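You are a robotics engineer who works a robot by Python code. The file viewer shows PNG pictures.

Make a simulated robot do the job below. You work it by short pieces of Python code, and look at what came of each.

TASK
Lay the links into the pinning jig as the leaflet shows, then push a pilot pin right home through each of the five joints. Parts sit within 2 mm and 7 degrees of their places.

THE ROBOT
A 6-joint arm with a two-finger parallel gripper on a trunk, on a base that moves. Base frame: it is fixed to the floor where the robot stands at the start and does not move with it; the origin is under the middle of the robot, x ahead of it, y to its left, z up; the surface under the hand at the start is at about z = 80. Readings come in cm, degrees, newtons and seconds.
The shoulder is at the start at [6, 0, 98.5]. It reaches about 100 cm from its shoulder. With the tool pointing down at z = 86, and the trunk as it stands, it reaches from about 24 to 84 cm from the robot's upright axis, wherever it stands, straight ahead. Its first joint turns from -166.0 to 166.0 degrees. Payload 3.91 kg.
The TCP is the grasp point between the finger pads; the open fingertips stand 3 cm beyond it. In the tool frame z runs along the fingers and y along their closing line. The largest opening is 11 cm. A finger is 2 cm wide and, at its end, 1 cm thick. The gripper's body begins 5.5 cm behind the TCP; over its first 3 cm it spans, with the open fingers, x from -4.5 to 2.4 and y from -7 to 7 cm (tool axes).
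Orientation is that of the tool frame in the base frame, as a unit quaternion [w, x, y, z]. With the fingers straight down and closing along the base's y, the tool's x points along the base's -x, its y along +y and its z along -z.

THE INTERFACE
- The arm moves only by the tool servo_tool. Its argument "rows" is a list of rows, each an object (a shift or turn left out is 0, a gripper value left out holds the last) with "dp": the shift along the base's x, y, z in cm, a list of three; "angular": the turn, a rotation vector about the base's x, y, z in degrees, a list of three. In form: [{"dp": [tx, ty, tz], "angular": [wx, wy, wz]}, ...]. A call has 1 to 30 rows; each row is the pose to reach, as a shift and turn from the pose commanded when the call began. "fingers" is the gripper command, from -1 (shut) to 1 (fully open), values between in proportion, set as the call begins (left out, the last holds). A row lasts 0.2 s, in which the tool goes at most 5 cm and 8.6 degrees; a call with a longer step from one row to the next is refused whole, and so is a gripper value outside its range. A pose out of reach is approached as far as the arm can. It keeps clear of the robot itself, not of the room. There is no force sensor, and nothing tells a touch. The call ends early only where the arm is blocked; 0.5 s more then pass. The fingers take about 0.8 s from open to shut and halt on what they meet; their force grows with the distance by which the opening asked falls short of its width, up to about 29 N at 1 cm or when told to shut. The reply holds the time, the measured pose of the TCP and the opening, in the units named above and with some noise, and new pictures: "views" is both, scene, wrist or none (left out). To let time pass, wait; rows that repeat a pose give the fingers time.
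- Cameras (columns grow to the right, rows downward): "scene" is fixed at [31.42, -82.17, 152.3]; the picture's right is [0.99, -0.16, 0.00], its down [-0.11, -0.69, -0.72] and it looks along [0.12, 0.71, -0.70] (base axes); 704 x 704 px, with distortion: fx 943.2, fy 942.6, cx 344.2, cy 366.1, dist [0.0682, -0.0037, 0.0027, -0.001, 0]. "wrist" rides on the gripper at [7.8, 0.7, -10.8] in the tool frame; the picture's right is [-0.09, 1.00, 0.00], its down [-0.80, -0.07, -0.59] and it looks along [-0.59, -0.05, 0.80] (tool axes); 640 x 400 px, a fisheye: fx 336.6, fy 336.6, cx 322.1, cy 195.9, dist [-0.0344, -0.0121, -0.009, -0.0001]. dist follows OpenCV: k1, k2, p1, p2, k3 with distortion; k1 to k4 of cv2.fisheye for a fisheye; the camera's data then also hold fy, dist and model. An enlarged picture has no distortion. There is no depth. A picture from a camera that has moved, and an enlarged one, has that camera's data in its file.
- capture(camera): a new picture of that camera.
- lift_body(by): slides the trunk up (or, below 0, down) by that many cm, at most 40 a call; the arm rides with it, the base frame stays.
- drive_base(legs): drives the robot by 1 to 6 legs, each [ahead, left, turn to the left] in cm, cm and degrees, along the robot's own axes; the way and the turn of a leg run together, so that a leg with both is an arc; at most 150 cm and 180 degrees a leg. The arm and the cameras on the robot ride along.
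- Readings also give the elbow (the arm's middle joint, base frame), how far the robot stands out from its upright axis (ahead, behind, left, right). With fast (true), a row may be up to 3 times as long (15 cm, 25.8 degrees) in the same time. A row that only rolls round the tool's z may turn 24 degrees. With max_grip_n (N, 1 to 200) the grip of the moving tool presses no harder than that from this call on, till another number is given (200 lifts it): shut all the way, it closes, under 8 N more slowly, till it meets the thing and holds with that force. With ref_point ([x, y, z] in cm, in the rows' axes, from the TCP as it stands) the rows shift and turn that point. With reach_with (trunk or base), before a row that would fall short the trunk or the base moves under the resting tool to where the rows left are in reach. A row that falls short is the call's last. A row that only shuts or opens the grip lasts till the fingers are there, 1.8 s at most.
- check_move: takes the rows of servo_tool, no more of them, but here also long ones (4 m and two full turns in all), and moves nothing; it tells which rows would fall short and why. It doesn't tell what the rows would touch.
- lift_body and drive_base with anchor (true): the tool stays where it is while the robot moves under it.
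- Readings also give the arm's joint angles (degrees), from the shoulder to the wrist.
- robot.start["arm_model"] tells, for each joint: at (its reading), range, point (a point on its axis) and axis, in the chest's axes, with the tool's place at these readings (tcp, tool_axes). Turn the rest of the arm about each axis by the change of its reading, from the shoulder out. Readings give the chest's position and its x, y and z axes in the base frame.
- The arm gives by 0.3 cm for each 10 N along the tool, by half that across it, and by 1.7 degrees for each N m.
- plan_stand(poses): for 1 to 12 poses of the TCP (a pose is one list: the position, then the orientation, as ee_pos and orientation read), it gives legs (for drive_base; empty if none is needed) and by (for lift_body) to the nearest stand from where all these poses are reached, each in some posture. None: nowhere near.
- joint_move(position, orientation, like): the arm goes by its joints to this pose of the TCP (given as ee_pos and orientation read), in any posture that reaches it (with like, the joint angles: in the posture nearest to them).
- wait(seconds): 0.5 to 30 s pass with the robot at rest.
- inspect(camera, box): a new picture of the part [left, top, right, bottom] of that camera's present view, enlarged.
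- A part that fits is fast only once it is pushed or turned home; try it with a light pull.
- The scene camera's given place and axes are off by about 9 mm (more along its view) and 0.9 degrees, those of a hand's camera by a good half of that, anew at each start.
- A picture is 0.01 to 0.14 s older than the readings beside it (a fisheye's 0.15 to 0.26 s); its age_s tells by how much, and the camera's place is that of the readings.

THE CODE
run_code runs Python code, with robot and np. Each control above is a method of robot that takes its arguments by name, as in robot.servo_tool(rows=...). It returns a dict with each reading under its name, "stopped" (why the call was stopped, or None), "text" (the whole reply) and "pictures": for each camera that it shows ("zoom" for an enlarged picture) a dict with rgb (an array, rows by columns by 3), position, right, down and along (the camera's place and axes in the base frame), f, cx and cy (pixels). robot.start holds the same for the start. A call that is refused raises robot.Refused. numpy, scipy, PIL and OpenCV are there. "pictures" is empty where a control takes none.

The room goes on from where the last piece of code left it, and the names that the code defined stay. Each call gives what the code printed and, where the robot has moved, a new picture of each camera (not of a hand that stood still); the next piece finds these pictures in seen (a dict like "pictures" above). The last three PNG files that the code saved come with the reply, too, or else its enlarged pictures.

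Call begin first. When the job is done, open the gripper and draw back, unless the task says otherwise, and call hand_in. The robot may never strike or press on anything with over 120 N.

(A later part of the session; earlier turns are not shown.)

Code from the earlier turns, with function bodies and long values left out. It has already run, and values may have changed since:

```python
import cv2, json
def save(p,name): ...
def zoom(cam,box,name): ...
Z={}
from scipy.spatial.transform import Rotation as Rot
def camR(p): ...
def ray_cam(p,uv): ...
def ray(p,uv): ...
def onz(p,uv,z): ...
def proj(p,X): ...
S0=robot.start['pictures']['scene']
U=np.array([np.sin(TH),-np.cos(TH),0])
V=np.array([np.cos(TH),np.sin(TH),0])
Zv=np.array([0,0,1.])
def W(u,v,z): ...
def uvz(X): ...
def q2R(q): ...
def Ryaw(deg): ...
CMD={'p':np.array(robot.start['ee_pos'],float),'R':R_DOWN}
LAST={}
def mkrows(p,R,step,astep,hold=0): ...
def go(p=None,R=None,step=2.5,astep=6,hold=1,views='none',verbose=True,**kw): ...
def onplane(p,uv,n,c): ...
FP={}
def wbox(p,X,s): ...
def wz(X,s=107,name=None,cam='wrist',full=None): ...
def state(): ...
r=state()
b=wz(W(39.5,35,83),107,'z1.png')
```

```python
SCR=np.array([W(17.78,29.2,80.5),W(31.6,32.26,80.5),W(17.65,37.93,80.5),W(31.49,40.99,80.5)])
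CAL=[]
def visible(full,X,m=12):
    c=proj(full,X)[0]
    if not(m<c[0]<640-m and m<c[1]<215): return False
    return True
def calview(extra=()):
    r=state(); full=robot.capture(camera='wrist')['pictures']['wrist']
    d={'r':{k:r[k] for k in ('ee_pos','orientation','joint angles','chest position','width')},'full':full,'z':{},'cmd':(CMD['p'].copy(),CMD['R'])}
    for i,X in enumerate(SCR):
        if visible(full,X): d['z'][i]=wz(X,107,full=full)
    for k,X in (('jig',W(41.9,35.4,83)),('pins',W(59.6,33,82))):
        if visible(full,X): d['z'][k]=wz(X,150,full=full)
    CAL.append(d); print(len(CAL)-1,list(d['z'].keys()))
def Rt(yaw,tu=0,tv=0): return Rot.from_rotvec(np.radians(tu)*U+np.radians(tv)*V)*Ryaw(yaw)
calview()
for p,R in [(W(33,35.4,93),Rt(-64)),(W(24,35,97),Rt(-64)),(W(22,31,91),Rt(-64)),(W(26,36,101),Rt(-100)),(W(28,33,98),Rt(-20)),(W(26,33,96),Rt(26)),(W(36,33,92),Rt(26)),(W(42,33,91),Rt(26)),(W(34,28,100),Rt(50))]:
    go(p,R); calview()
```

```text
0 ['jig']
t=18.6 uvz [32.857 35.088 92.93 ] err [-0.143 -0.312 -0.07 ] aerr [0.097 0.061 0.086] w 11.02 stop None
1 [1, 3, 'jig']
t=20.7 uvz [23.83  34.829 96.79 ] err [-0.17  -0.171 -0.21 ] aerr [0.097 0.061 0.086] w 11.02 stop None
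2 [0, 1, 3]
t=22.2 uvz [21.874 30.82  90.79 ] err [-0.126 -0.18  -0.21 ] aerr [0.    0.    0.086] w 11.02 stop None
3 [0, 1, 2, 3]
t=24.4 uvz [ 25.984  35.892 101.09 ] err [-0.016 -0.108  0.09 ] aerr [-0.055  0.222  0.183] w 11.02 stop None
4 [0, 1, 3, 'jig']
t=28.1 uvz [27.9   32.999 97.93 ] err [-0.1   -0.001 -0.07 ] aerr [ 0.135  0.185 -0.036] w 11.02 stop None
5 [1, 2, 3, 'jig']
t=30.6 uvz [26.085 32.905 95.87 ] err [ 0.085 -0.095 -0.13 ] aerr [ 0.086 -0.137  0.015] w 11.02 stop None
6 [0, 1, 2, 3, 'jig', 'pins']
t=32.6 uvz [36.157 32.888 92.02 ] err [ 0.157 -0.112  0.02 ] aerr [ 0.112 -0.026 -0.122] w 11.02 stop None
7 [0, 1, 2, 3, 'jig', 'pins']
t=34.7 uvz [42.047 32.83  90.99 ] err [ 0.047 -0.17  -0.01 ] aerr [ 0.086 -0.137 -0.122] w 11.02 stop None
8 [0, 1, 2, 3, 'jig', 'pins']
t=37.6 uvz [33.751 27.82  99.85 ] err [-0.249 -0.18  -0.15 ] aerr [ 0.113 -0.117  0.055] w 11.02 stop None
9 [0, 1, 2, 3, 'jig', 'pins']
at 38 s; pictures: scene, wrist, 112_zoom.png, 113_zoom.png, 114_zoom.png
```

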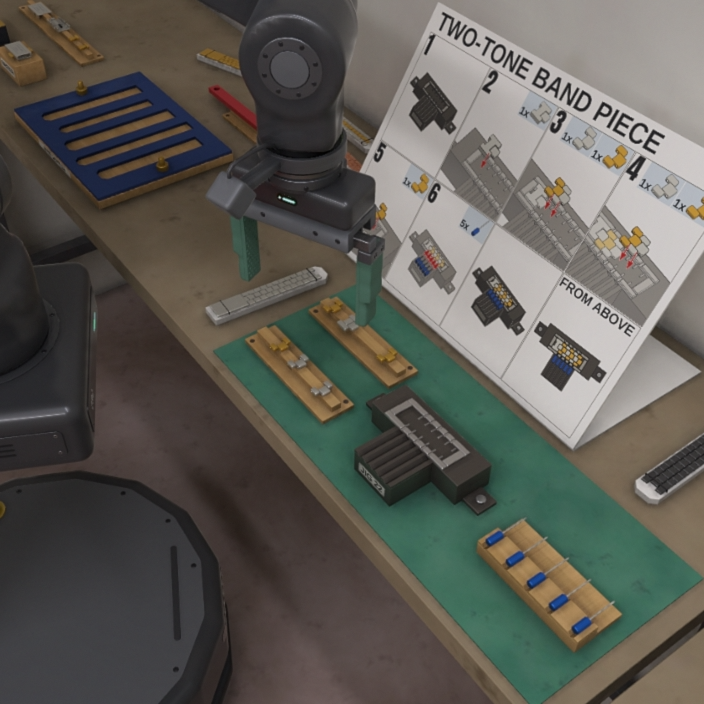

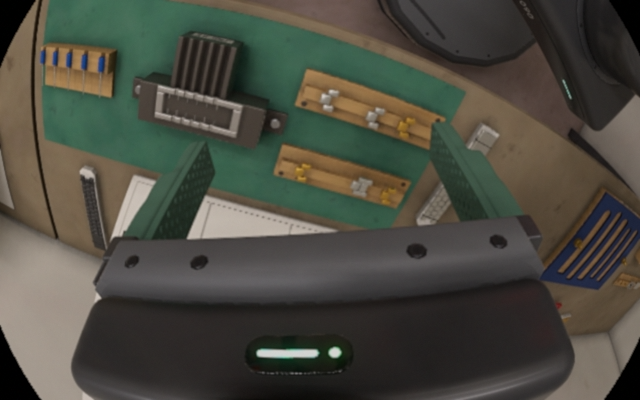

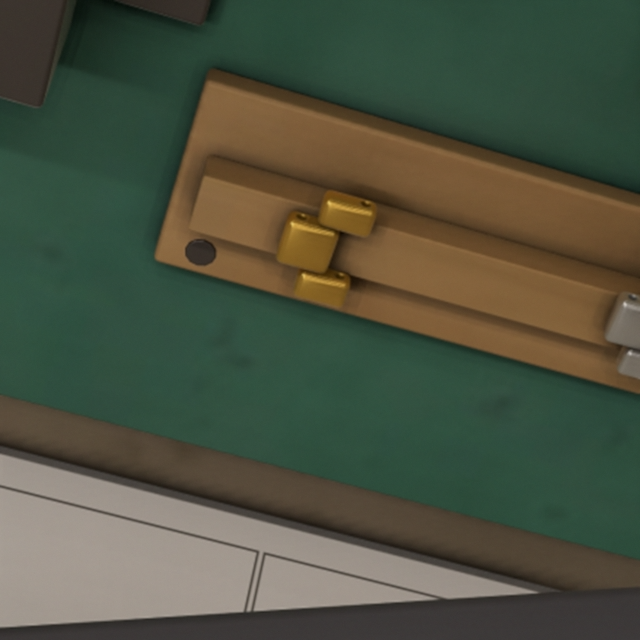

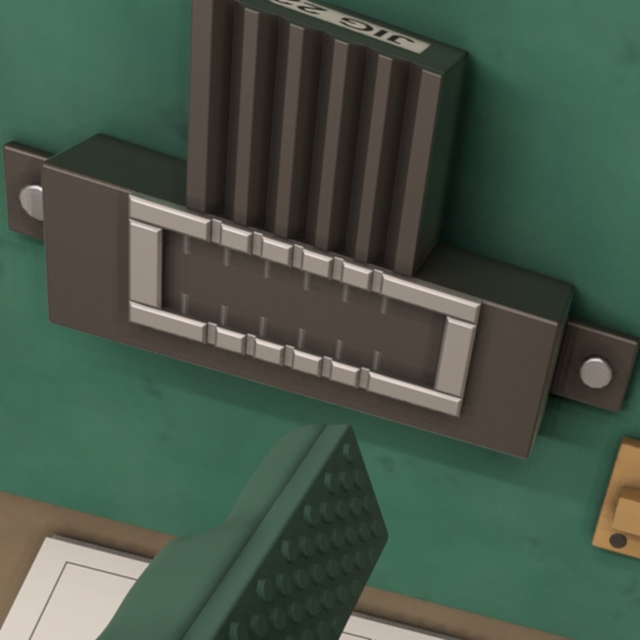

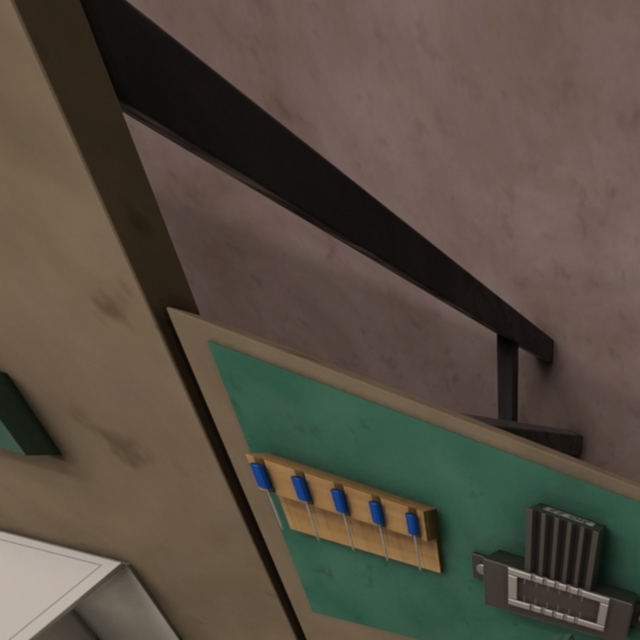

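```python
from scipy import ndimage as ndi
from scipy.optimize import least_squares
def screws(p):
    im=cv2.GaussianBlur(p['rgb'].astype(np.float32),(0,0),1.0)
    rb=im[...,0]-im[...,2]
    wood=(rb>35)&(im[...,0]>im[...,1]+15)
    filled=ndi.binary_fill_holes(wood)
    lab,n=ndi.label(filled&~wood); out=[]
    for i in range(1,n+1):
        m=lab==i; A=m.sum()
        if A<60 or A>6000: continue
        cs=max(cv2.findContours(m.astype(np.uint8),cv2.RETR_EXTERNAL,cv2.CHAIN_APPROX_NONE)[0],key=len)
        if len(cs)<8: continue
        e=cv2.fitEllipse(cs); ea=np.pi*(e[1][0]+1)*(e[1][1]+1)/4
        if not 0.9<A/ea<1.08: continue
        if im[m].mean()>125: continue
        md=ndi.binary_dilation(m,iterations=2); ring=ndi.binary_dilation(md,iterations=2)&~md&wood
        w=np.clip((np.median(rb[ring])-rb)/(np.median(rb[ring])-np.median(rb[m])),0,1); w=np.clip((w-0.3)/0.4,0,1)*md
        yy,xx=np.mgrid[:m.shape[0],:m.shape[1]]
        out.append(((w*xx).sum()/w.sum(),(w*yy).sum()/w.sum(),A))
    return out
for k,d in enumerate(CAL):
    for i,p in d['z'].items():
        if isinstance(i,int):
            for s in screws(p): print(k,i,np.array(s),uvz(onz(p,[s[:2]],80.5))[0], round(p['f']))
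```

```text
1 1 [ 356.653  511.212 1130.   ] [33.837 32.106 80.5  ] 1626
1 3 [243.73  516.747 971.   ] [33.795 40.503 80.5  ] 1489
2 0 [370.177 330.809 867.   ] [20.483 29.052 80.5  ] 1416
2 1 [331.143 438.847 739.   ] [33.721 32.121 80.5  ] 1931
2 3 [269.201 450.723 647.   ] [33.694 40.545 80.5  ] 1816
3 0 [ 352.004  514.748 1353.   ] [20.478 29.032 80.5  ] 1526
3 2 [ 341.46  443.61 1951.  ] [20.051 39.057 80.5  ] 1342
3 2 [ 229.327  479.404 1116.   ] [20.427 37.424 80.5  ] 1342
4 0 [460.202 459.443 471.   ] [20.406 29.166 80.5  ] 1332
4 1 [386.515 415.589 631.   ] [33.635 32.238 80.5  ] 1868
4 3 [328.001 449.255 585.   ] [33.573 40.639 80.5  ] 1535
5 1 [241.153 437.492 777.   ] [33.936 31.963 80.5  ] 1743
5 2 [145.756 344.425 691.   ] [20.603 37.336 80.5  ] 1286
5 2 [220.756 378.649 380.   ] [20.06  39.012 80.5  ] 1286
5 3 [189.335 409.402 702.   ] [33.869 40.391 80.5  ] 1892
6 0 [109.327 249.513 930.   ] [20.777 28.885 80.5  ] 1349
6 1 [196.059 346.345 955.   ] [34.014 31.91  80.5  ] 1583
6 2 [106.554 325.713 797.   ] [20.737 37.285 80.5  ] 1660
6 2 [ 70.219 465.133 166.   ] [21.306 39.906 80.5  ] 1660
6 3 [173.977 303.725 827.   ] [33.953 40.276 80.5  ] 1902
7 0 [ 96.624 405.24  243.   ] [21.014 28.966 80.5  ] 605
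7 1 [  99.488  352.864 1350.   ] [34.228 32.003 80.5  ] 1595
7 2 [112.978 346.775 390.   ] [20.986 37.339 80.5  ] 1012
7 3 [322.104 266.023 148.   ] [31.267 40.056 80.5  ] 1875
7 3 [ 116.975  298.355 1034.   ] [34.173 40.344 80.5  ] 1875
8 0 [290.02  527.429  65.   ] [20.907 28.987 80.5  ] 344
8 1 [102.43  369.463 939.   ] [34.143 32.024 80.5  ] 1296
8 2 [263.722  70.13  358.   ] [20.891 28.993 80.5  ] 675
8 2 [123.59  353.057 162.   ] [20.883 37.371 80.5  ] 675
8 3 [125.818 303.952 792.   ] [34.101 40.359 80.5  ] 1600
9 1 [180.383 276.085 792.   ] [34.157 31.918 80.5  ] 1834
9 2 [177.765 256.169 431.   ] [20.897 37.244 80.5  ] 1762
9 3 [200.423 251.585 623.   ] [34.097 40.263 80.5  ] 1960
at 38 s; pictures: none, as the robot has not moved
```

```python
P0=np.array([W(20.6,29.0,80.5),W(33.9,32.0,80.5),W(20.6,37.35,80.5),W(33.9,40.4,80.5)])
OBS=[]
for k,d in enumerate(CAL):
    for i,p in d['z'].items():
        if isinstance(i,int):
            for s in screws(p):
                X=onz(p,[s[:2]],80.5)[0]
                if np.linalg.norm(X-P0[i])<0.7 and s[2]>200: OBS.append((k,i,p,np.array(s[:2])))
def orth(M):
    u,s,vt=np.linalg.svd(M); return u@vt
def corr(p,x):
    Rc=orth(camR(p)); q=dict(p)
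    q['position']=np.array(p['position'])+x[:3]@Rc
    R2=Rot.from_rotvec(np.radians(x[3:6])).as_matrix().T@Rc
    q['right'],q['down'],q['along']=R2; return q
def res(x):
    P=x[6:].reshape(4,3); o=[]
    for k,i,p,uv in OBS:
        q=corr(p,x); dist=(P[i]-q['position'])@q['along']
        o.append((proj(q,P[i])[0]-uv)/p['f']*dist*10)
    return np.concatenate(o)
s=least_squares(res,np.r_[np.zeros(6),P0.ravel()]); XW=s.x[:6]; print(XW); print(uvz(s.x[6:].reshape(4,3)))
rr=res(s.x).reshape(-1,2)
for o,e in zip(OBS,rr): print(o[0],o[1],e)
print(rr.std())
for d in CAL: print(d['r'])
```

```text
[  0.134  17.649 -23.99   -0.393  -0.111  -0.179]
[[ 20.685  28.991 109.97 ]
 [ 34.04   32.097 110.141]
 [ 20.61   37.534 109.979]
 [ 33.97   40.578 110.119]]
1 1 [ 0.034 -0.231]
1 3 [ 0.171 -0.36 ]
2 0 [ 0.306 -0.352]
2 1 [ 0.006 -0.203]
2 3 [-0.211 -0.386]
3 0 [-0.111  0.022]
3 2 [0.078 0.016]
4 0 [0.343 0.125]
4 1 [-0.029  0.702]
4 3 [0.103 0.847]
5 1 [-0.013 -0.513]
5 2 [ 0.038 -0.291]
5 3 [-0.161 -0.694]
6 0 [-0.385  0.2  ]
6 1 [-0.113  0.716]
6 2 [-0.231  0.333]
6 3 [0.063 0.566]
7 0 [ 0.413 -0.391]
7 1 [0.538 0.091]
7 2 [0.327 0.053]
7 3 [0.522 0.231]
8 1 [-0.499 -0.049]
8 3 [-0.619  0.197]
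9 1 [-0.087 -0.19 ]
9 2 [-0.269 -0.381]
9 3 [-0.215 -0.058]
0.34359838877588966
{'ee_pos': [50.04, -22.45, 89.94], 'orientation': [-0.001, 0.529, 0.848, 0.0], 'joint angles': [19.5, 37.8, 0.0, 87.7, 0.1, 54.4, 44.5], 'chest position': [0.14, -0.02, 98.49], 'width': 11.02}
{'ee_pos': [45.92, -14.16, 92.88], 'orientation': [0.0, 0.529, 0.848, 0.0], 'joint angles': [10.8, 28.0, 0.0, 98.4, 0.1, 53.6, 53.2], 'chest position': [0.11, 0.01, 98.49], 'width': 11.02}
{'ee_pos': [41.8, -6.16, 96.75], 'orientation': [0.0, 0.529, 0.848, 0.0], 'joint angles': [-0.6, 17.5, 0.0, 105.4, 0.0, 57.1, 64.6], 'chest position': [0.08, 0.04, 98.49], 'width': 11.02}
{'ee_pos': [37.34, -6.14, 90.84], 'orientation': [0.0, 0.529, 0.848, 0.001], 'joint angles': [-0.6, 19.5, 0.0, 116.2, 0.0, 44.2, 64.6], 'chest position': [0.08, 0.04, 98.49], 'width': 11.02}
{'ee_pos': [43.65, -7.61, 101.07], 'orientation': [-0.001, 0.764, 0.645, 0.0], 'joint angles': [1.8, 16.1, 0.0, 98.5, 0.2, 65.4, 97.9], 'chest position': [0.08, 0.04, 98.49], 'width': 11.02}
{'ee_pos': [41.89, -10.6, 97.94], 'orientation': [0.0, 0.175, 0.985, 0.001], 'joint angles': [6.6, 17.5, 0.0, 102.7, 0.1, 59.8, 13.5], 'chest position': [0.08, 0.03, 98.49], 'width': 11.02}
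{'ee_pos': [41.0, -9.01, 95.87], 'orientation': [0.001, -0.224, 0.975, -0.001], 'joint angles': [4.0, 18.1, 0.0, 106.4, 0.0, 55.3, -29.8], 'chest position': [0.08, 0.03, 98.49], 'width': 11.02}
{'ee_pos': [45.34, -18.13, 91.98], 'orientation': [0.001, -0.224, 0.975, -0.001], 'joint angles': [16.0, 29.8, 0.0, 97.3, 0.0, 52.6, -41.8], 'chest position': [0.11, 0.0, 98.49], 'width': 11.02}
{'ee_pos': [47.93, -23.4, 90.99], 'orientation': [0.001, -0.224, 0.975, -0.001], 'joint angles': [21.3, 35.5, 0.0, 90.0, 0.0, 54.4, -47.1], 'chest position': [0.13, -0.02, 98.49], 'width': 11.02}
{'ee_pos': [39.77, -18.14, 99.89], 'orientation': [0.001, -0.423, 0.906, -0.001], 'joint angles': [18.3, 16.9, 0.0, 99.7, -0.1, 63.3, -68.2], 'chest position': [0.08, 0.01, 98.49], 'width': 11.02}
at 38 s; pictures: none, as the robot has not moved
```

```python
go(W(34,33,100),Rt(26),fingers=0.3,hold=5); r=state()
def toolpose(r): return np.array(r['ee_pos']),q2R(r['orientation'])
FT=[]
def tipviews(names):
    r=state(); w=r['width']; full=robot.capture(camera='wrist')['pictures']['wrist']; p,R=toolpose(r)
    out=[]
    for s,n in zip((-1,1),names):
        z=wz(p+R.apply([0,s*w/2,2.5]),80,None,full=full); out.append(z); FT.append((s,w,z,r))
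    return out
a=tipviews('ab')
go(fingers=1,hold=5)
b=tipviews('ab')
save(np.hstack([x['rgb'] for x in a]),'z0.png'); save(np.hstack([x['rgb'] for x in b]),'z1.png'); print([f[1] for f in FT])
```

```text
t=40.2 uvz [ 34.041  32.93  100.08 ] err [ 0.041 -0.07   0.08 ] aerr [ 0.198 -0.163  0.238] w 7.22 stop None
t=43.2 uvz [ 34.055  32.89  100.13 ] err [ 0.055 -0.11   0.13 ] aerr [-0.052 -0.223 -0.122] w 11.01 stop None
[7.22, 7.22, 11.01, 11.01]
at 44 s; pictures: scene, wrist, z0.png, z1.png
```

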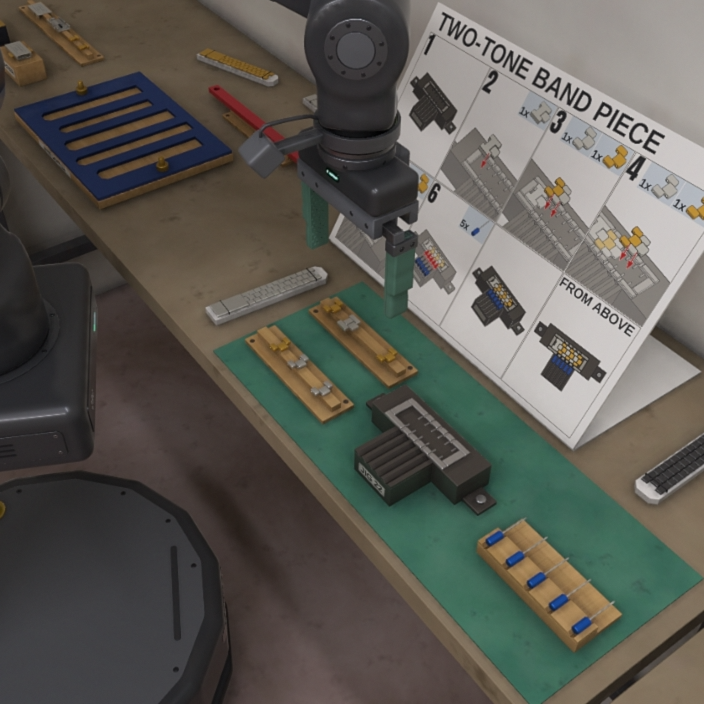

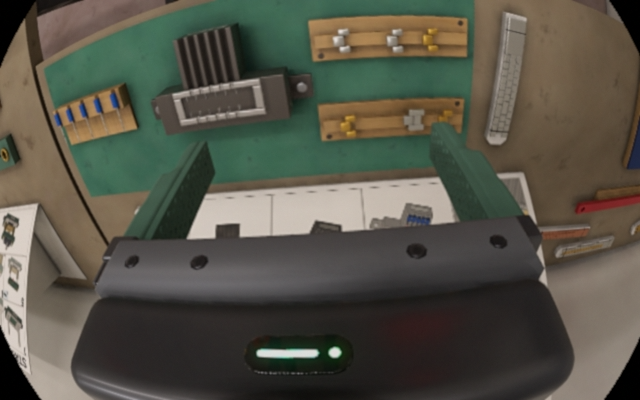

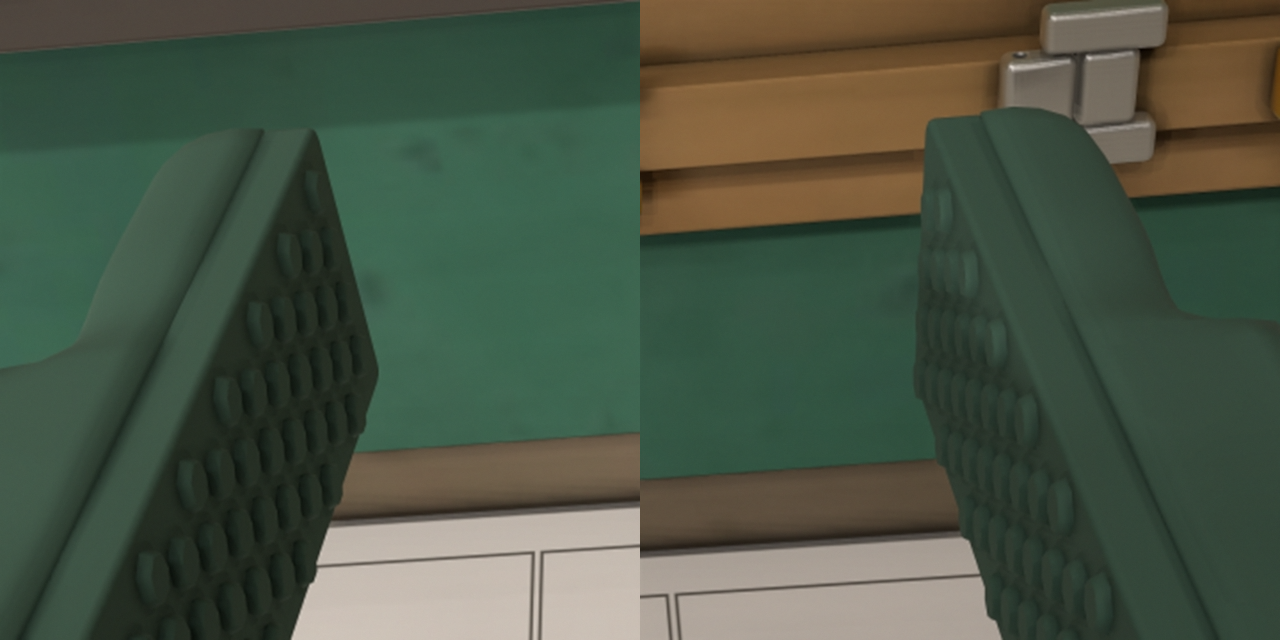

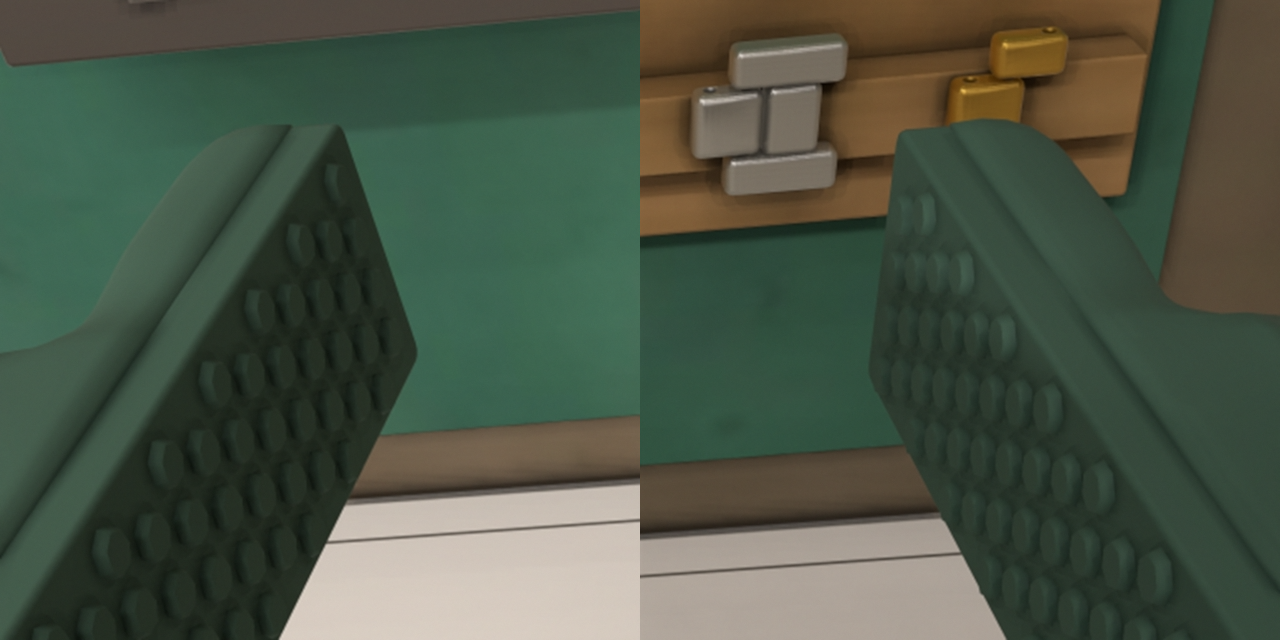

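```python
TIP=[[(315,126),(379,373)],[(287,117),(274,385)],[(340,122),(418,353)],[(259,128),(228,372)]]
# nominal mount from all calibration readings
Ms=[];Ps=[]
for d in CAL:
    p,R=toolpose(d['r']); Ms.append(orth(camR(d['full']))@R.as_matrix()); Ps.append(R.inv().apply(d['full']['position']-p))
M_NOM=orth(np.mean(Ms,0)); P_NOM=np.mean(Ps,0); print(M_NOM,P_NOM,np.std(Ps,0))
def tool_from_cam(p):
    Rt_=orth(camR(p)).T@M_NOM   # tool->base
    return np.array(p['position'])-Rt_@P_NOM, Rot.from_matrix(Rt_)
def res2(x,wt=3):
    o=[res(x[:18])]
    hw,dl=x[18:20]
    for (s,w,z,r),t in zip(FT,TIP):
        q=corr(z,x); p,R=tool_from_cam(z)
        X=p+R.apply([[hw,s*(w/2+dl),3],[-hw,s*(w/2+dl),3]])
        o.append(((proj(q,X)-t)/z['f']*160*wt).ravel())
    return np.concatenate(o)
s=least_squares(res2,np.r_[np.zeros(6),P0.ravel(),1,0]); XW=s.x[:6]; print(XW,s.x[18:]); print(uvz(s.x[6:18].reshape(4,3)))
rr=res2(s.x,1); print(rr[:-16].std(),rr[-16:])
PS=s.x[6:18].reshape(4,3)
J=s.jac; print('sd',np.sqrt(np.diag(np.linalg.inv(J.T@J)))*0.35)
```

```text
[[-0.089  0.996 -0.   ]
 [-0.801 -0.072 -0.594]
 [-0.592 -0.053  0.804]] [  7.703   0.678 -10.923] [0.064 0.082 0.081]
[ 0.212  0.181 -0.434 -0.482 -0.16  -0.098] [0.978 0.062]
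[[20.652 29.078 80.65 ]
 [34.013 32.15  80.806]
 [20.591 37.613 80.657]
 [33.953 40.636 80.799]]
0.43453232003508624 [-0.033 -0.029  0.041  0.089  0.021  0.041  0.083 -0.404 -0.022 -0.049  0.078  0.081 -0.029  0.065 -0.027  0.23 ]
sd [0.015 0.021 0.047 0.084 0.044 0.042 0.019 0.019 0.051 0.015 0.015 0.054 0.021 0.023 0.06  0.019 0.015 0.058 0.006 0.013]
at 44 s; pictures: none, as the robot has not moved
```

```python
nv=len(CAL)
def res3(x,pr=0.05,ret=False):
    P=x[6:18].reshape(4,3); hw,dl=x[18:20]; D=x[20:].reshape(nv,6); o=[]
    for k,i,p,uv in OBS:
        q=corr(p,x); q['position']=q['position']+D[k,:3]
        q['right'],q['down'],q['along']=Rot.from_rotvec(np.radians(D[k,3:])).apply(camR(q))
        dist=(P[i]-q['position'])@q['along']
        o.append((proj(q,P[i])[0]-uv)/p['f']*dist/0.005)
    for (s,w,z,r),t in zip(FT,TIP):
        q=corr(z,x); p,R=tool_from_cam(z)
        X=p+R.apply([[hw,s*(w/2+dl),3],[-hw,s*(w/2+dl),3]])
        o.append(((proj(q,X)-t)/z['f']*16/0.015).ravel())
    o.append((P[:,2]-P[:,2].mean())/0.02)
    o.append(D[:,:3].ravel()/pr); o.append(D[:,3:].ravel()/0.05)
    return np.concatenate(o)
s=least_squares(res3,np.r_[XW,PS.ravel(),1,0.05,np.zeros(nv*6)]); print(s.x[:6],s.x[18:20]); print(uvz(s.x[6:18].reshape(4,3)))
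rr=res3(s.x); print(rr[:len(OBS)*2].std()*0.05,'mm')
D=s.x[20:].reshape(nv,6)
for k,d in enumerate(CAL):
    pc,Rc=tool_from_cam(d['full']); c=d['cmd'][0]
    print(k,'ee-cmd',uvz(d['r']['ee_pos']-c),'cam-cmd',uvz(pc-c),'vis corr',uvz(D[k,:3]),D[k,3:],'ang',uvz((Rc*d['cmd'][1].inv()).as_rotvec(degrees=True)))
XW=s.x[:6].copy(); PS=s.x[6:18].reshape(4,3).copy()
```

```text
[ 0.214  0.231 -0.363 -0.277 -0.161 -0.129] [0.972 0.044]
[[20.631 29.079 80.686]
 [34.    32.171 80.689]
 [20.57  37.575 80.678]
 [33.939 40.663 80.681]]
0.018322927606410046 mm
0 ee-cmd [ 0.114 -0.266 -0.06 ] cam-cmd [ 0.141 -0.318 -0.11 ] vis corr [ 0. -0. -0.] [-0.  0.  0.] ang [0.012 0.121 0.041]
1 ee-cmd [-0.143 -0.335 -0.12 ] cam-cmd [-0.066 -0.314 -0.114] vis corr [-0.033 -0.011 -0.016] [0.008 0.019 0.023] ang [0.049 0.072 0.098]
2 ee-cmd [-0.14  -0.131 -0.25 ] cam-cmd [-0.214 -0.086 -0.152] vis corr [ 0.006 -0.013 -0.083] [-0.002  0.04   0.015] ang [0.061 0.061 0.039]
3 ee-cmd [-0.113 -0.131 -0.16 ] cam-cmd [-0.117 -0.099 -0.135] vis corr [-0.015 -0.042  0.002] [-0.002  0.017 -0.003] ang [0.066 0.004 0.062]
4 ee-cmd [-0.025 -0.104  0.07 ] cam-cmd [-0.117 -0.169  0.025] vis corr [0.053 0.019 0.026] [-0.015 -0.049 -0.059] ang [-0.093  0.195  0.377]
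5 ee-cmd [-0.109  0.004 -0.06 ] cam-cmd [-0.129 -0.106  0.103] vis corr [-0.024  0.034 -0.084] [ 0.039  0.029 -0.04 ] ang [-0.025 -0.079  0.061]
6 ee-cmd [ 0.071 -0.099 -0.13 ] cam-cmd [ 0.071 -0.165 -0.104] vis corr [-0.001  0.05  -0.016] [-0.005 -0.033  0.082] ang [ 0.139 -0.096 -0.171]
7 ee-cmd [ 0.171 -0.196 -0.02 ] cam-cmd [ 0.26  -0.101 -0.063] vis corr [-0.064 -0.018  0.057] [0.038 0.023 0.01 ] ang [ 0.134 -0.153 -0.164]
8 ee-cmd [ 0.043 -0.179 -0.01 ] cam-cmd [-0.161 -0.129 -0.159] vis corr [ 0.075 -0.038  0.054] [-0.012 -0.025 -0.004] ang [ 0.098 -0.099 -0.189]
9 ee-cmd [-0.262 -0.207 -0.11 ] cam-cmd [-0.281 -0.19  -0.141] vis corr [0.003 0.017 0.06 ] [ 0.013 -0.035 -0.015] ang [ 0.044 -0.068  0.073]
at 44 s; pictures: none, as the robot has not moved
```

```python
def C(p): return corr(p,XW)
def calcam(k,key):
    q=C(CAL[k]['z'][key]); q['position']=q['position']+D[k,:3]
    q['right'],q['down'],q['along']=Rot.from_rotvec(np.radians(D[k,3:])).apply(camR(q)); return q
def ortho(p,z,u0,u1,v0,v1,s=100):
    uu,vv=np.meshgrid(u0+np.arange(int(round((u1-u0)*s)))/s,v1-np.arange(int(round((v1-v0)*s)))/s)
    X=uu[...,None]*U+vv[...,None]*V+z*Zv
    m=proj(p,X.reshape(-1,3)).reshape(*uu.shape,2).astype(np.float32)
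    return cv2.remap(np.ascontiguousarray(p['rgb']),m[...,0],m[...,1],cv2.INTER_CUBIC)
def grid(im,u0,u1,v0,v1,s=100,st=1.0,lines=False):
    im=im.copy()
    for u in np.arange(np.ceil(u0/st)*st,u1,st):
        x=int(round((u-u0)*s)); cv2.line(im,(x,0),(x,im.shape[0] if lines else 10),(255,255,0),1); cv2.putText(im,'%g'%round(u,2),(x+2,22),0,0.4,(255,255,0),1)
    for v in np.arange(np.ceil(v0/st)*st,v1,st):
        y=int(round((v1-v)*s)); cv2.line(im,(0,y),(im.shape[1] if lines else 10,y),(255,255,0),1); cv2.putText(im,'%g'%round(v,2),(12,y+4),0,0.4,(255,255,0),1)
    return im
box=(38.5,49,33,37.5)
ims=[grid(ortho(calcam(k,'jig'),83.4,*box),*box) for k in (1,5,8,9)]
save(np.vstack(ims[:2]),'z0.png'); save(np.vstack(ims[2:]),'z1.png')
```

```text
at 44 s; pictures: z0.png, z1.png
```

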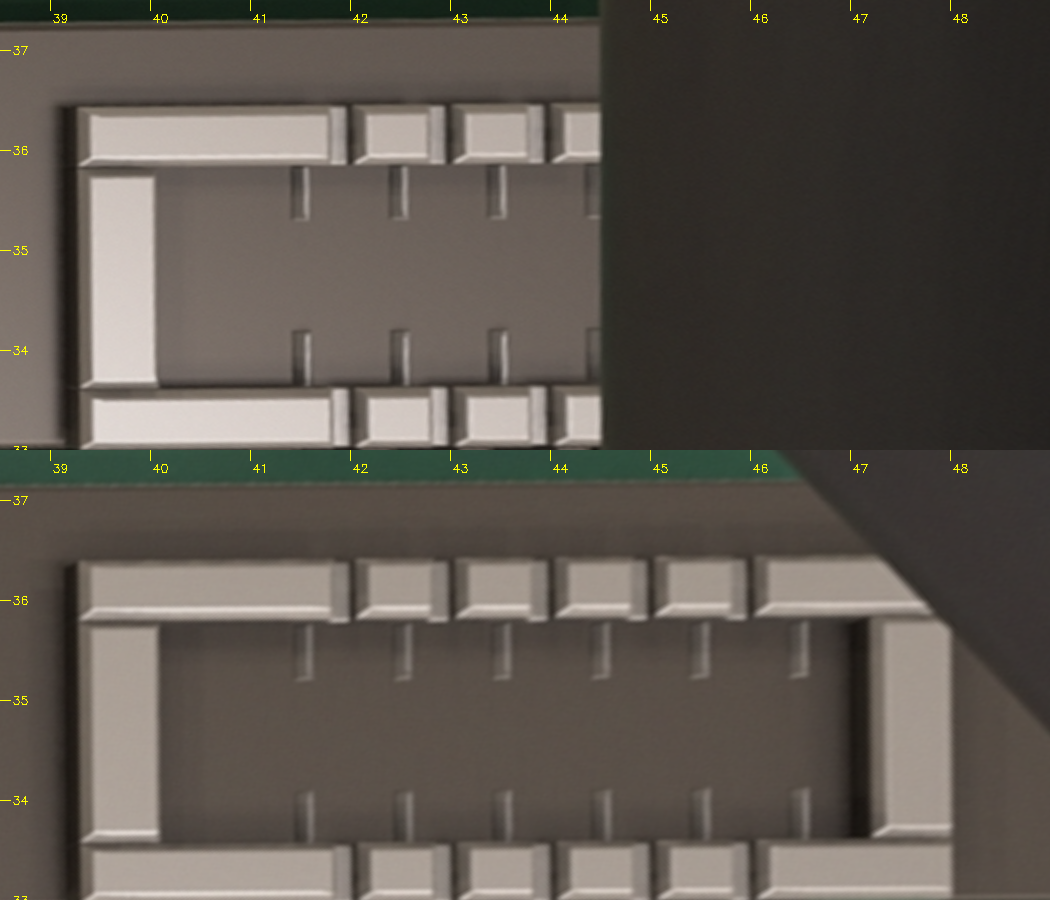

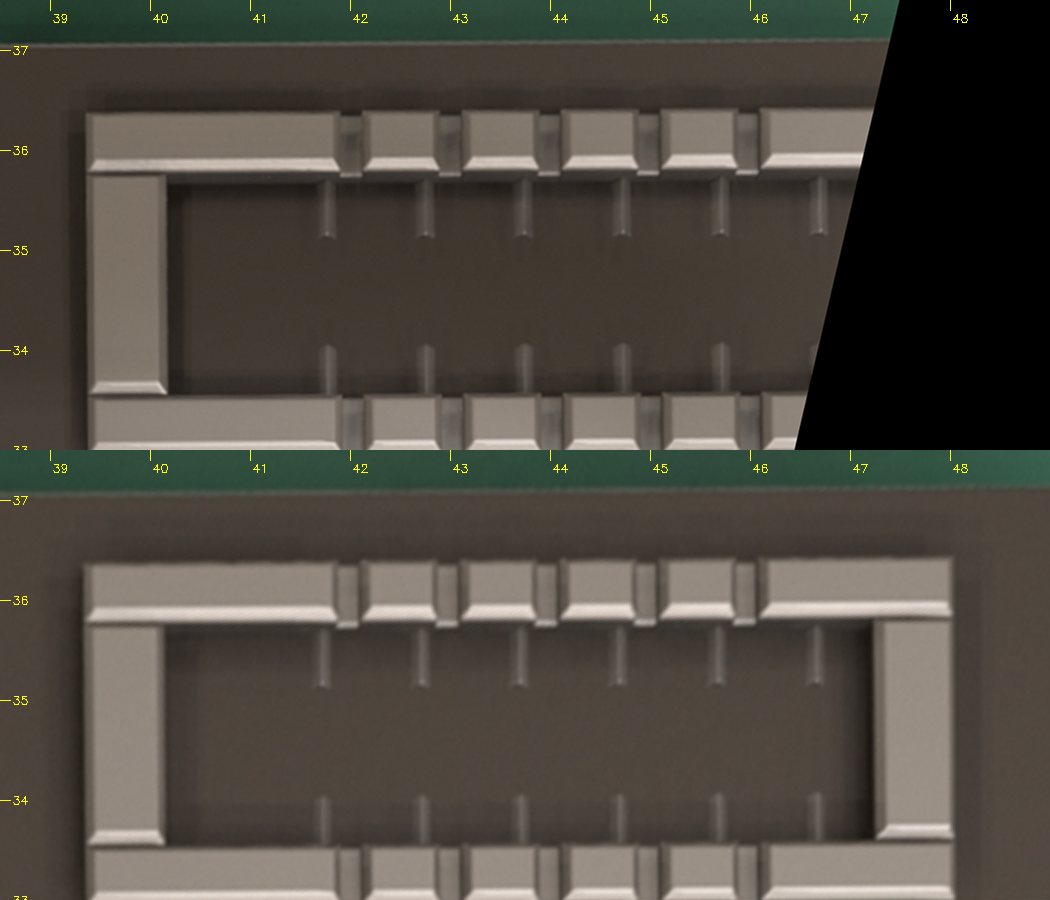

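```python
Uo,Vo=U.copy(),V.copy()
TH=np.radians(26.4); U=np.array([np.sin(TH),-np.cos(TH),0]); V=np.array([np.cos(TH),np.sin(TH),0])
YL=-63.6; YP=26.4
print(uvz(PS))
def tri(obs):
    A=np.zeros((3,3));b=np.zeros(3);rs=[]
    for p,uv in obs:
        d=ray(p,[uv])[0]; M=np.eye(3)-np.outer(d,d); A+=M;b+=M@p['position']; rs.append((M,p['position']))
    X=np.linalg.solve(A,b); return X,[float(np.linalg.norm(M@(X-o))) for M,o in rs]
Z['tr2']=zoom('scene',[240,270,420,450],'a.png')
sc=screws(Z['tr']); print(sc)
for k in (1,5,8,9):
    print(k,uvz(calcam(k,'jig')['position']))
box=(37,51,27.2,38)
save(grid(ortho(calcam(9,'jig'),83.37,*box,s=80),*box,s=80),'z0.png')
save(grid(ortho(calcam(8,'jig'),83.37,*box,s=80),*box,s=80),'z1.png')
save(cv2.resize(Z['pocket']['rgb'],None,fx=1.5,fy=1.5,interpolation=cv2.INTER_CUBIC),'z2.png')
```

```text
[[20.833 28.934 80.686]
 [34.224 31.933 80.689]
 [20.832 37.431 80.678]
 [34.222 40.425 80.681]]
[(np.float64(295.50412898111466), np.float64(160.23992250558592), np.int64(191)), (np.float64(344.9068215367911), np.float64(173.6714767308461), np.int64(66)), (np.float64(427.3224373821517), np.float64(210.39807482236617), np.int64(4340)), (np.float64(47.287058072071936), np.float64(276.43614415927135), np.int64(213)), (np.float64(548.8268441689835), np.float64(365.38897310497583), np.int64(78)), (np.float64(664.0160185424372), np.float64(382.26787635310717), np.int64(243)), (np.float64(413.09465197791224), np.float64(514.2206098699229), np.int64(272))]
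1 [ 25.45   35.769 104.233]
5 [ 21.863  28.059 109.365]
8 [ 41.15   24.815 102.232]
9 [ 36.182  20.159 111.269]
at 44 s; pictures: z0.png, z1.png, z2.png
```

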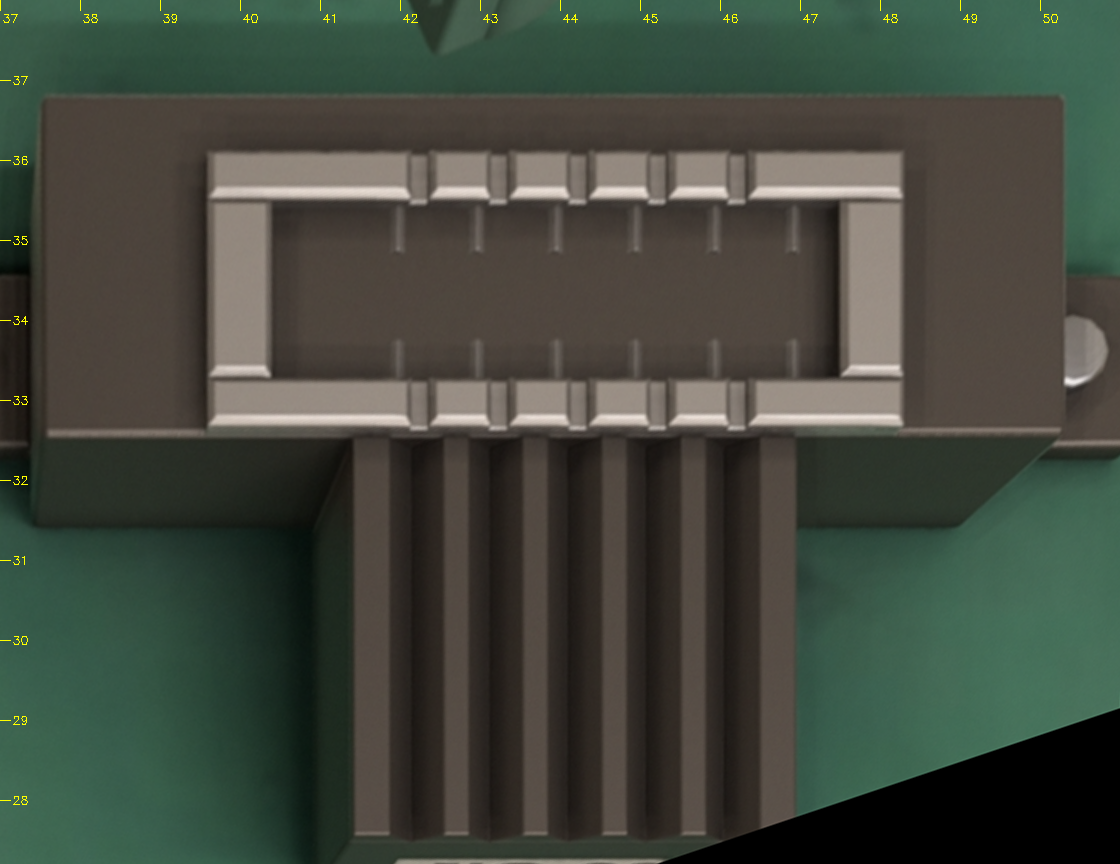

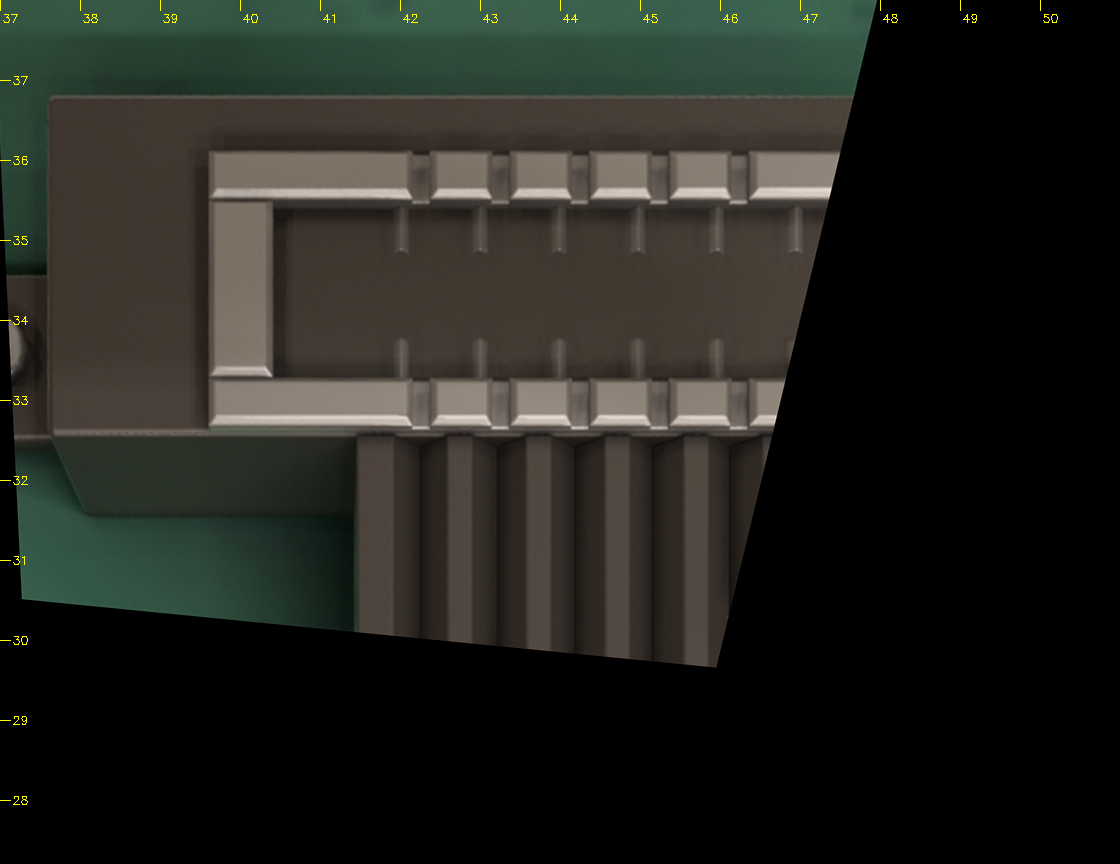

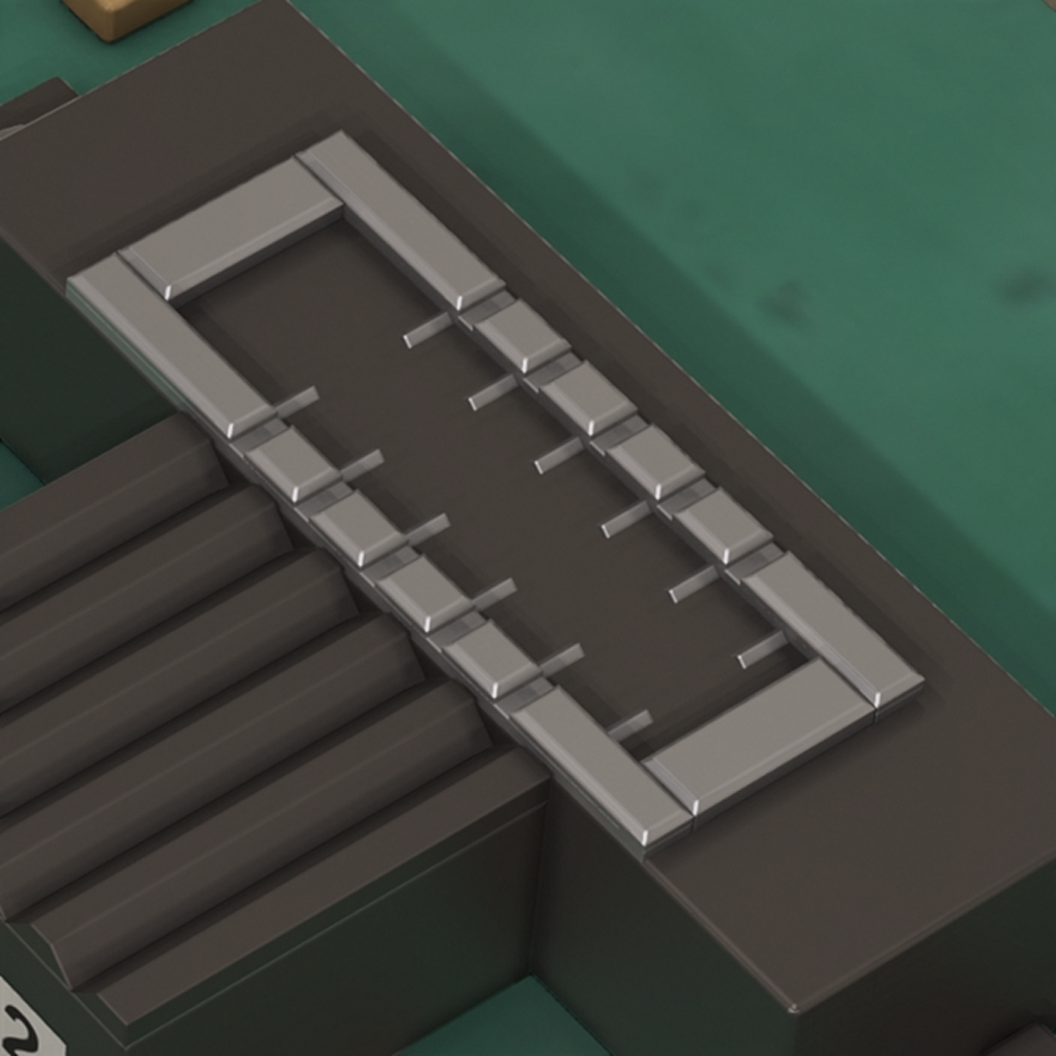

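```python
ZW=83.37
so=[(Z['tr'],(47.29,276.44),PS[0]),(Z['tr'],(413.09,514.22),PS[1]),(Z['tr'],(295.5,160.24),PS[2]),(Z['tr'],(664.02,382.27),PS[3])]
# bright chamfer corners (mid height) of the walls
for uv,X in [((645,836),(48.26,32.70)),((877,699),(48.26,35.55)),((168,292),(40.37,33.31)),((231,429),(42.11,32.70)),((459,301),(42.11,35.55)),((495,690),(46.11,32.70)),((726,555),(46.11,35.55))]:
    so.append((Z['pocket'],((np.array(uv)+0.5)/1.5-0.5),W(*X,ZW-0.04)))
def rs(x): return np.concatenate([(proj(corr(p,x),X)[0]-uv)/p['f']*1000 for p,uv,X in so]+[x[:3]/0.9*0.1,x[3:]/0.9*0.1])
s=least_squares(rs,np.zeros(6)); XS=s.x; print(XS,rs(XS))
def CS(p): return corr(p,XS)
S0c=CS(S0)
def sz(X,s=117,name=None):
    return CS(wz(X,s,name,cam='scene',full=S0c))
def wzc(X,s=107,name=None):
    full=C(robot.capture(camera='wrist')['pictures']['wrist'])
    return C(wz(X,s,name,full=full))
print('links',uvz(onz(CS(Z['tr']),[[158,292],[228,360],[320,462],[365,142],[425,205],[575,335]],81.8)))
print('pins',uvz(onz(CS(Z['pin']),[[125,162],[208,246],[296,333],[386,425],[480,517]],82)))
go(W(24.5,37.5,91),Rt(YP)); state()
a=wzc(W(24.5,38.9,81.8),150,'z0.png')
go(W(24.5,39,91),Rt(YL)); state()
b=wzc(W(24.5,38.9,81.8),150,'z1.png')
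box=(20.5,28,37,41)
save(np.vstack([grid(ortho(x,81.8,*box,s=130),*box,s=130) for x in (a,b)]),'z2.png')
LV=[a,b]
```

```text
[ 0.241  0.341  0.565 -0.611  0.606 -0.248] [-0.1   -0.087  0.278 -0.167 -0.121  0.076  0.161  0.002 -0.078 -0.082 -0.041 -0.185 -0.064  0.174 -0.14   0.078 -0.038  0.137  0.064 -0.017  0.083
  0.072  0.027  0.038  0.063 -0.068  0.067 -0.028]
links [[24.196 30.502 81.8  ]
 [27.533 30.57  81.8  ]
 [32.116 30.389 81.8  ]
 [22.391 38.813 81.8  ]
 [25.576 38.618 81.8  ]
 [32.215 38.82  81.8  ]]
pins [[56.263 32.12  82.   ]
 [58.85  32.095 82.   ]
 [61.459 32.104 82.   ]
 [64.081 32.063 82.   ]
 [66.653 32.089 82.   ]]
t=45.6 uvz [24.52  37.699 90.8  ] err [ 0.02   0.199 -0.2  ] aerr [ 0.    0.   -0.05] w 11.01 stop None
t=49.4 uvz [24.484 39.023 91.09 ] err [-0.016  0.023  0.09 ] aerr [-0.037 -0.158 -0.314] w 11.01 stop None
at 50 s; pictures: scene, wrist, z0.png, z1.png, z2.png
```

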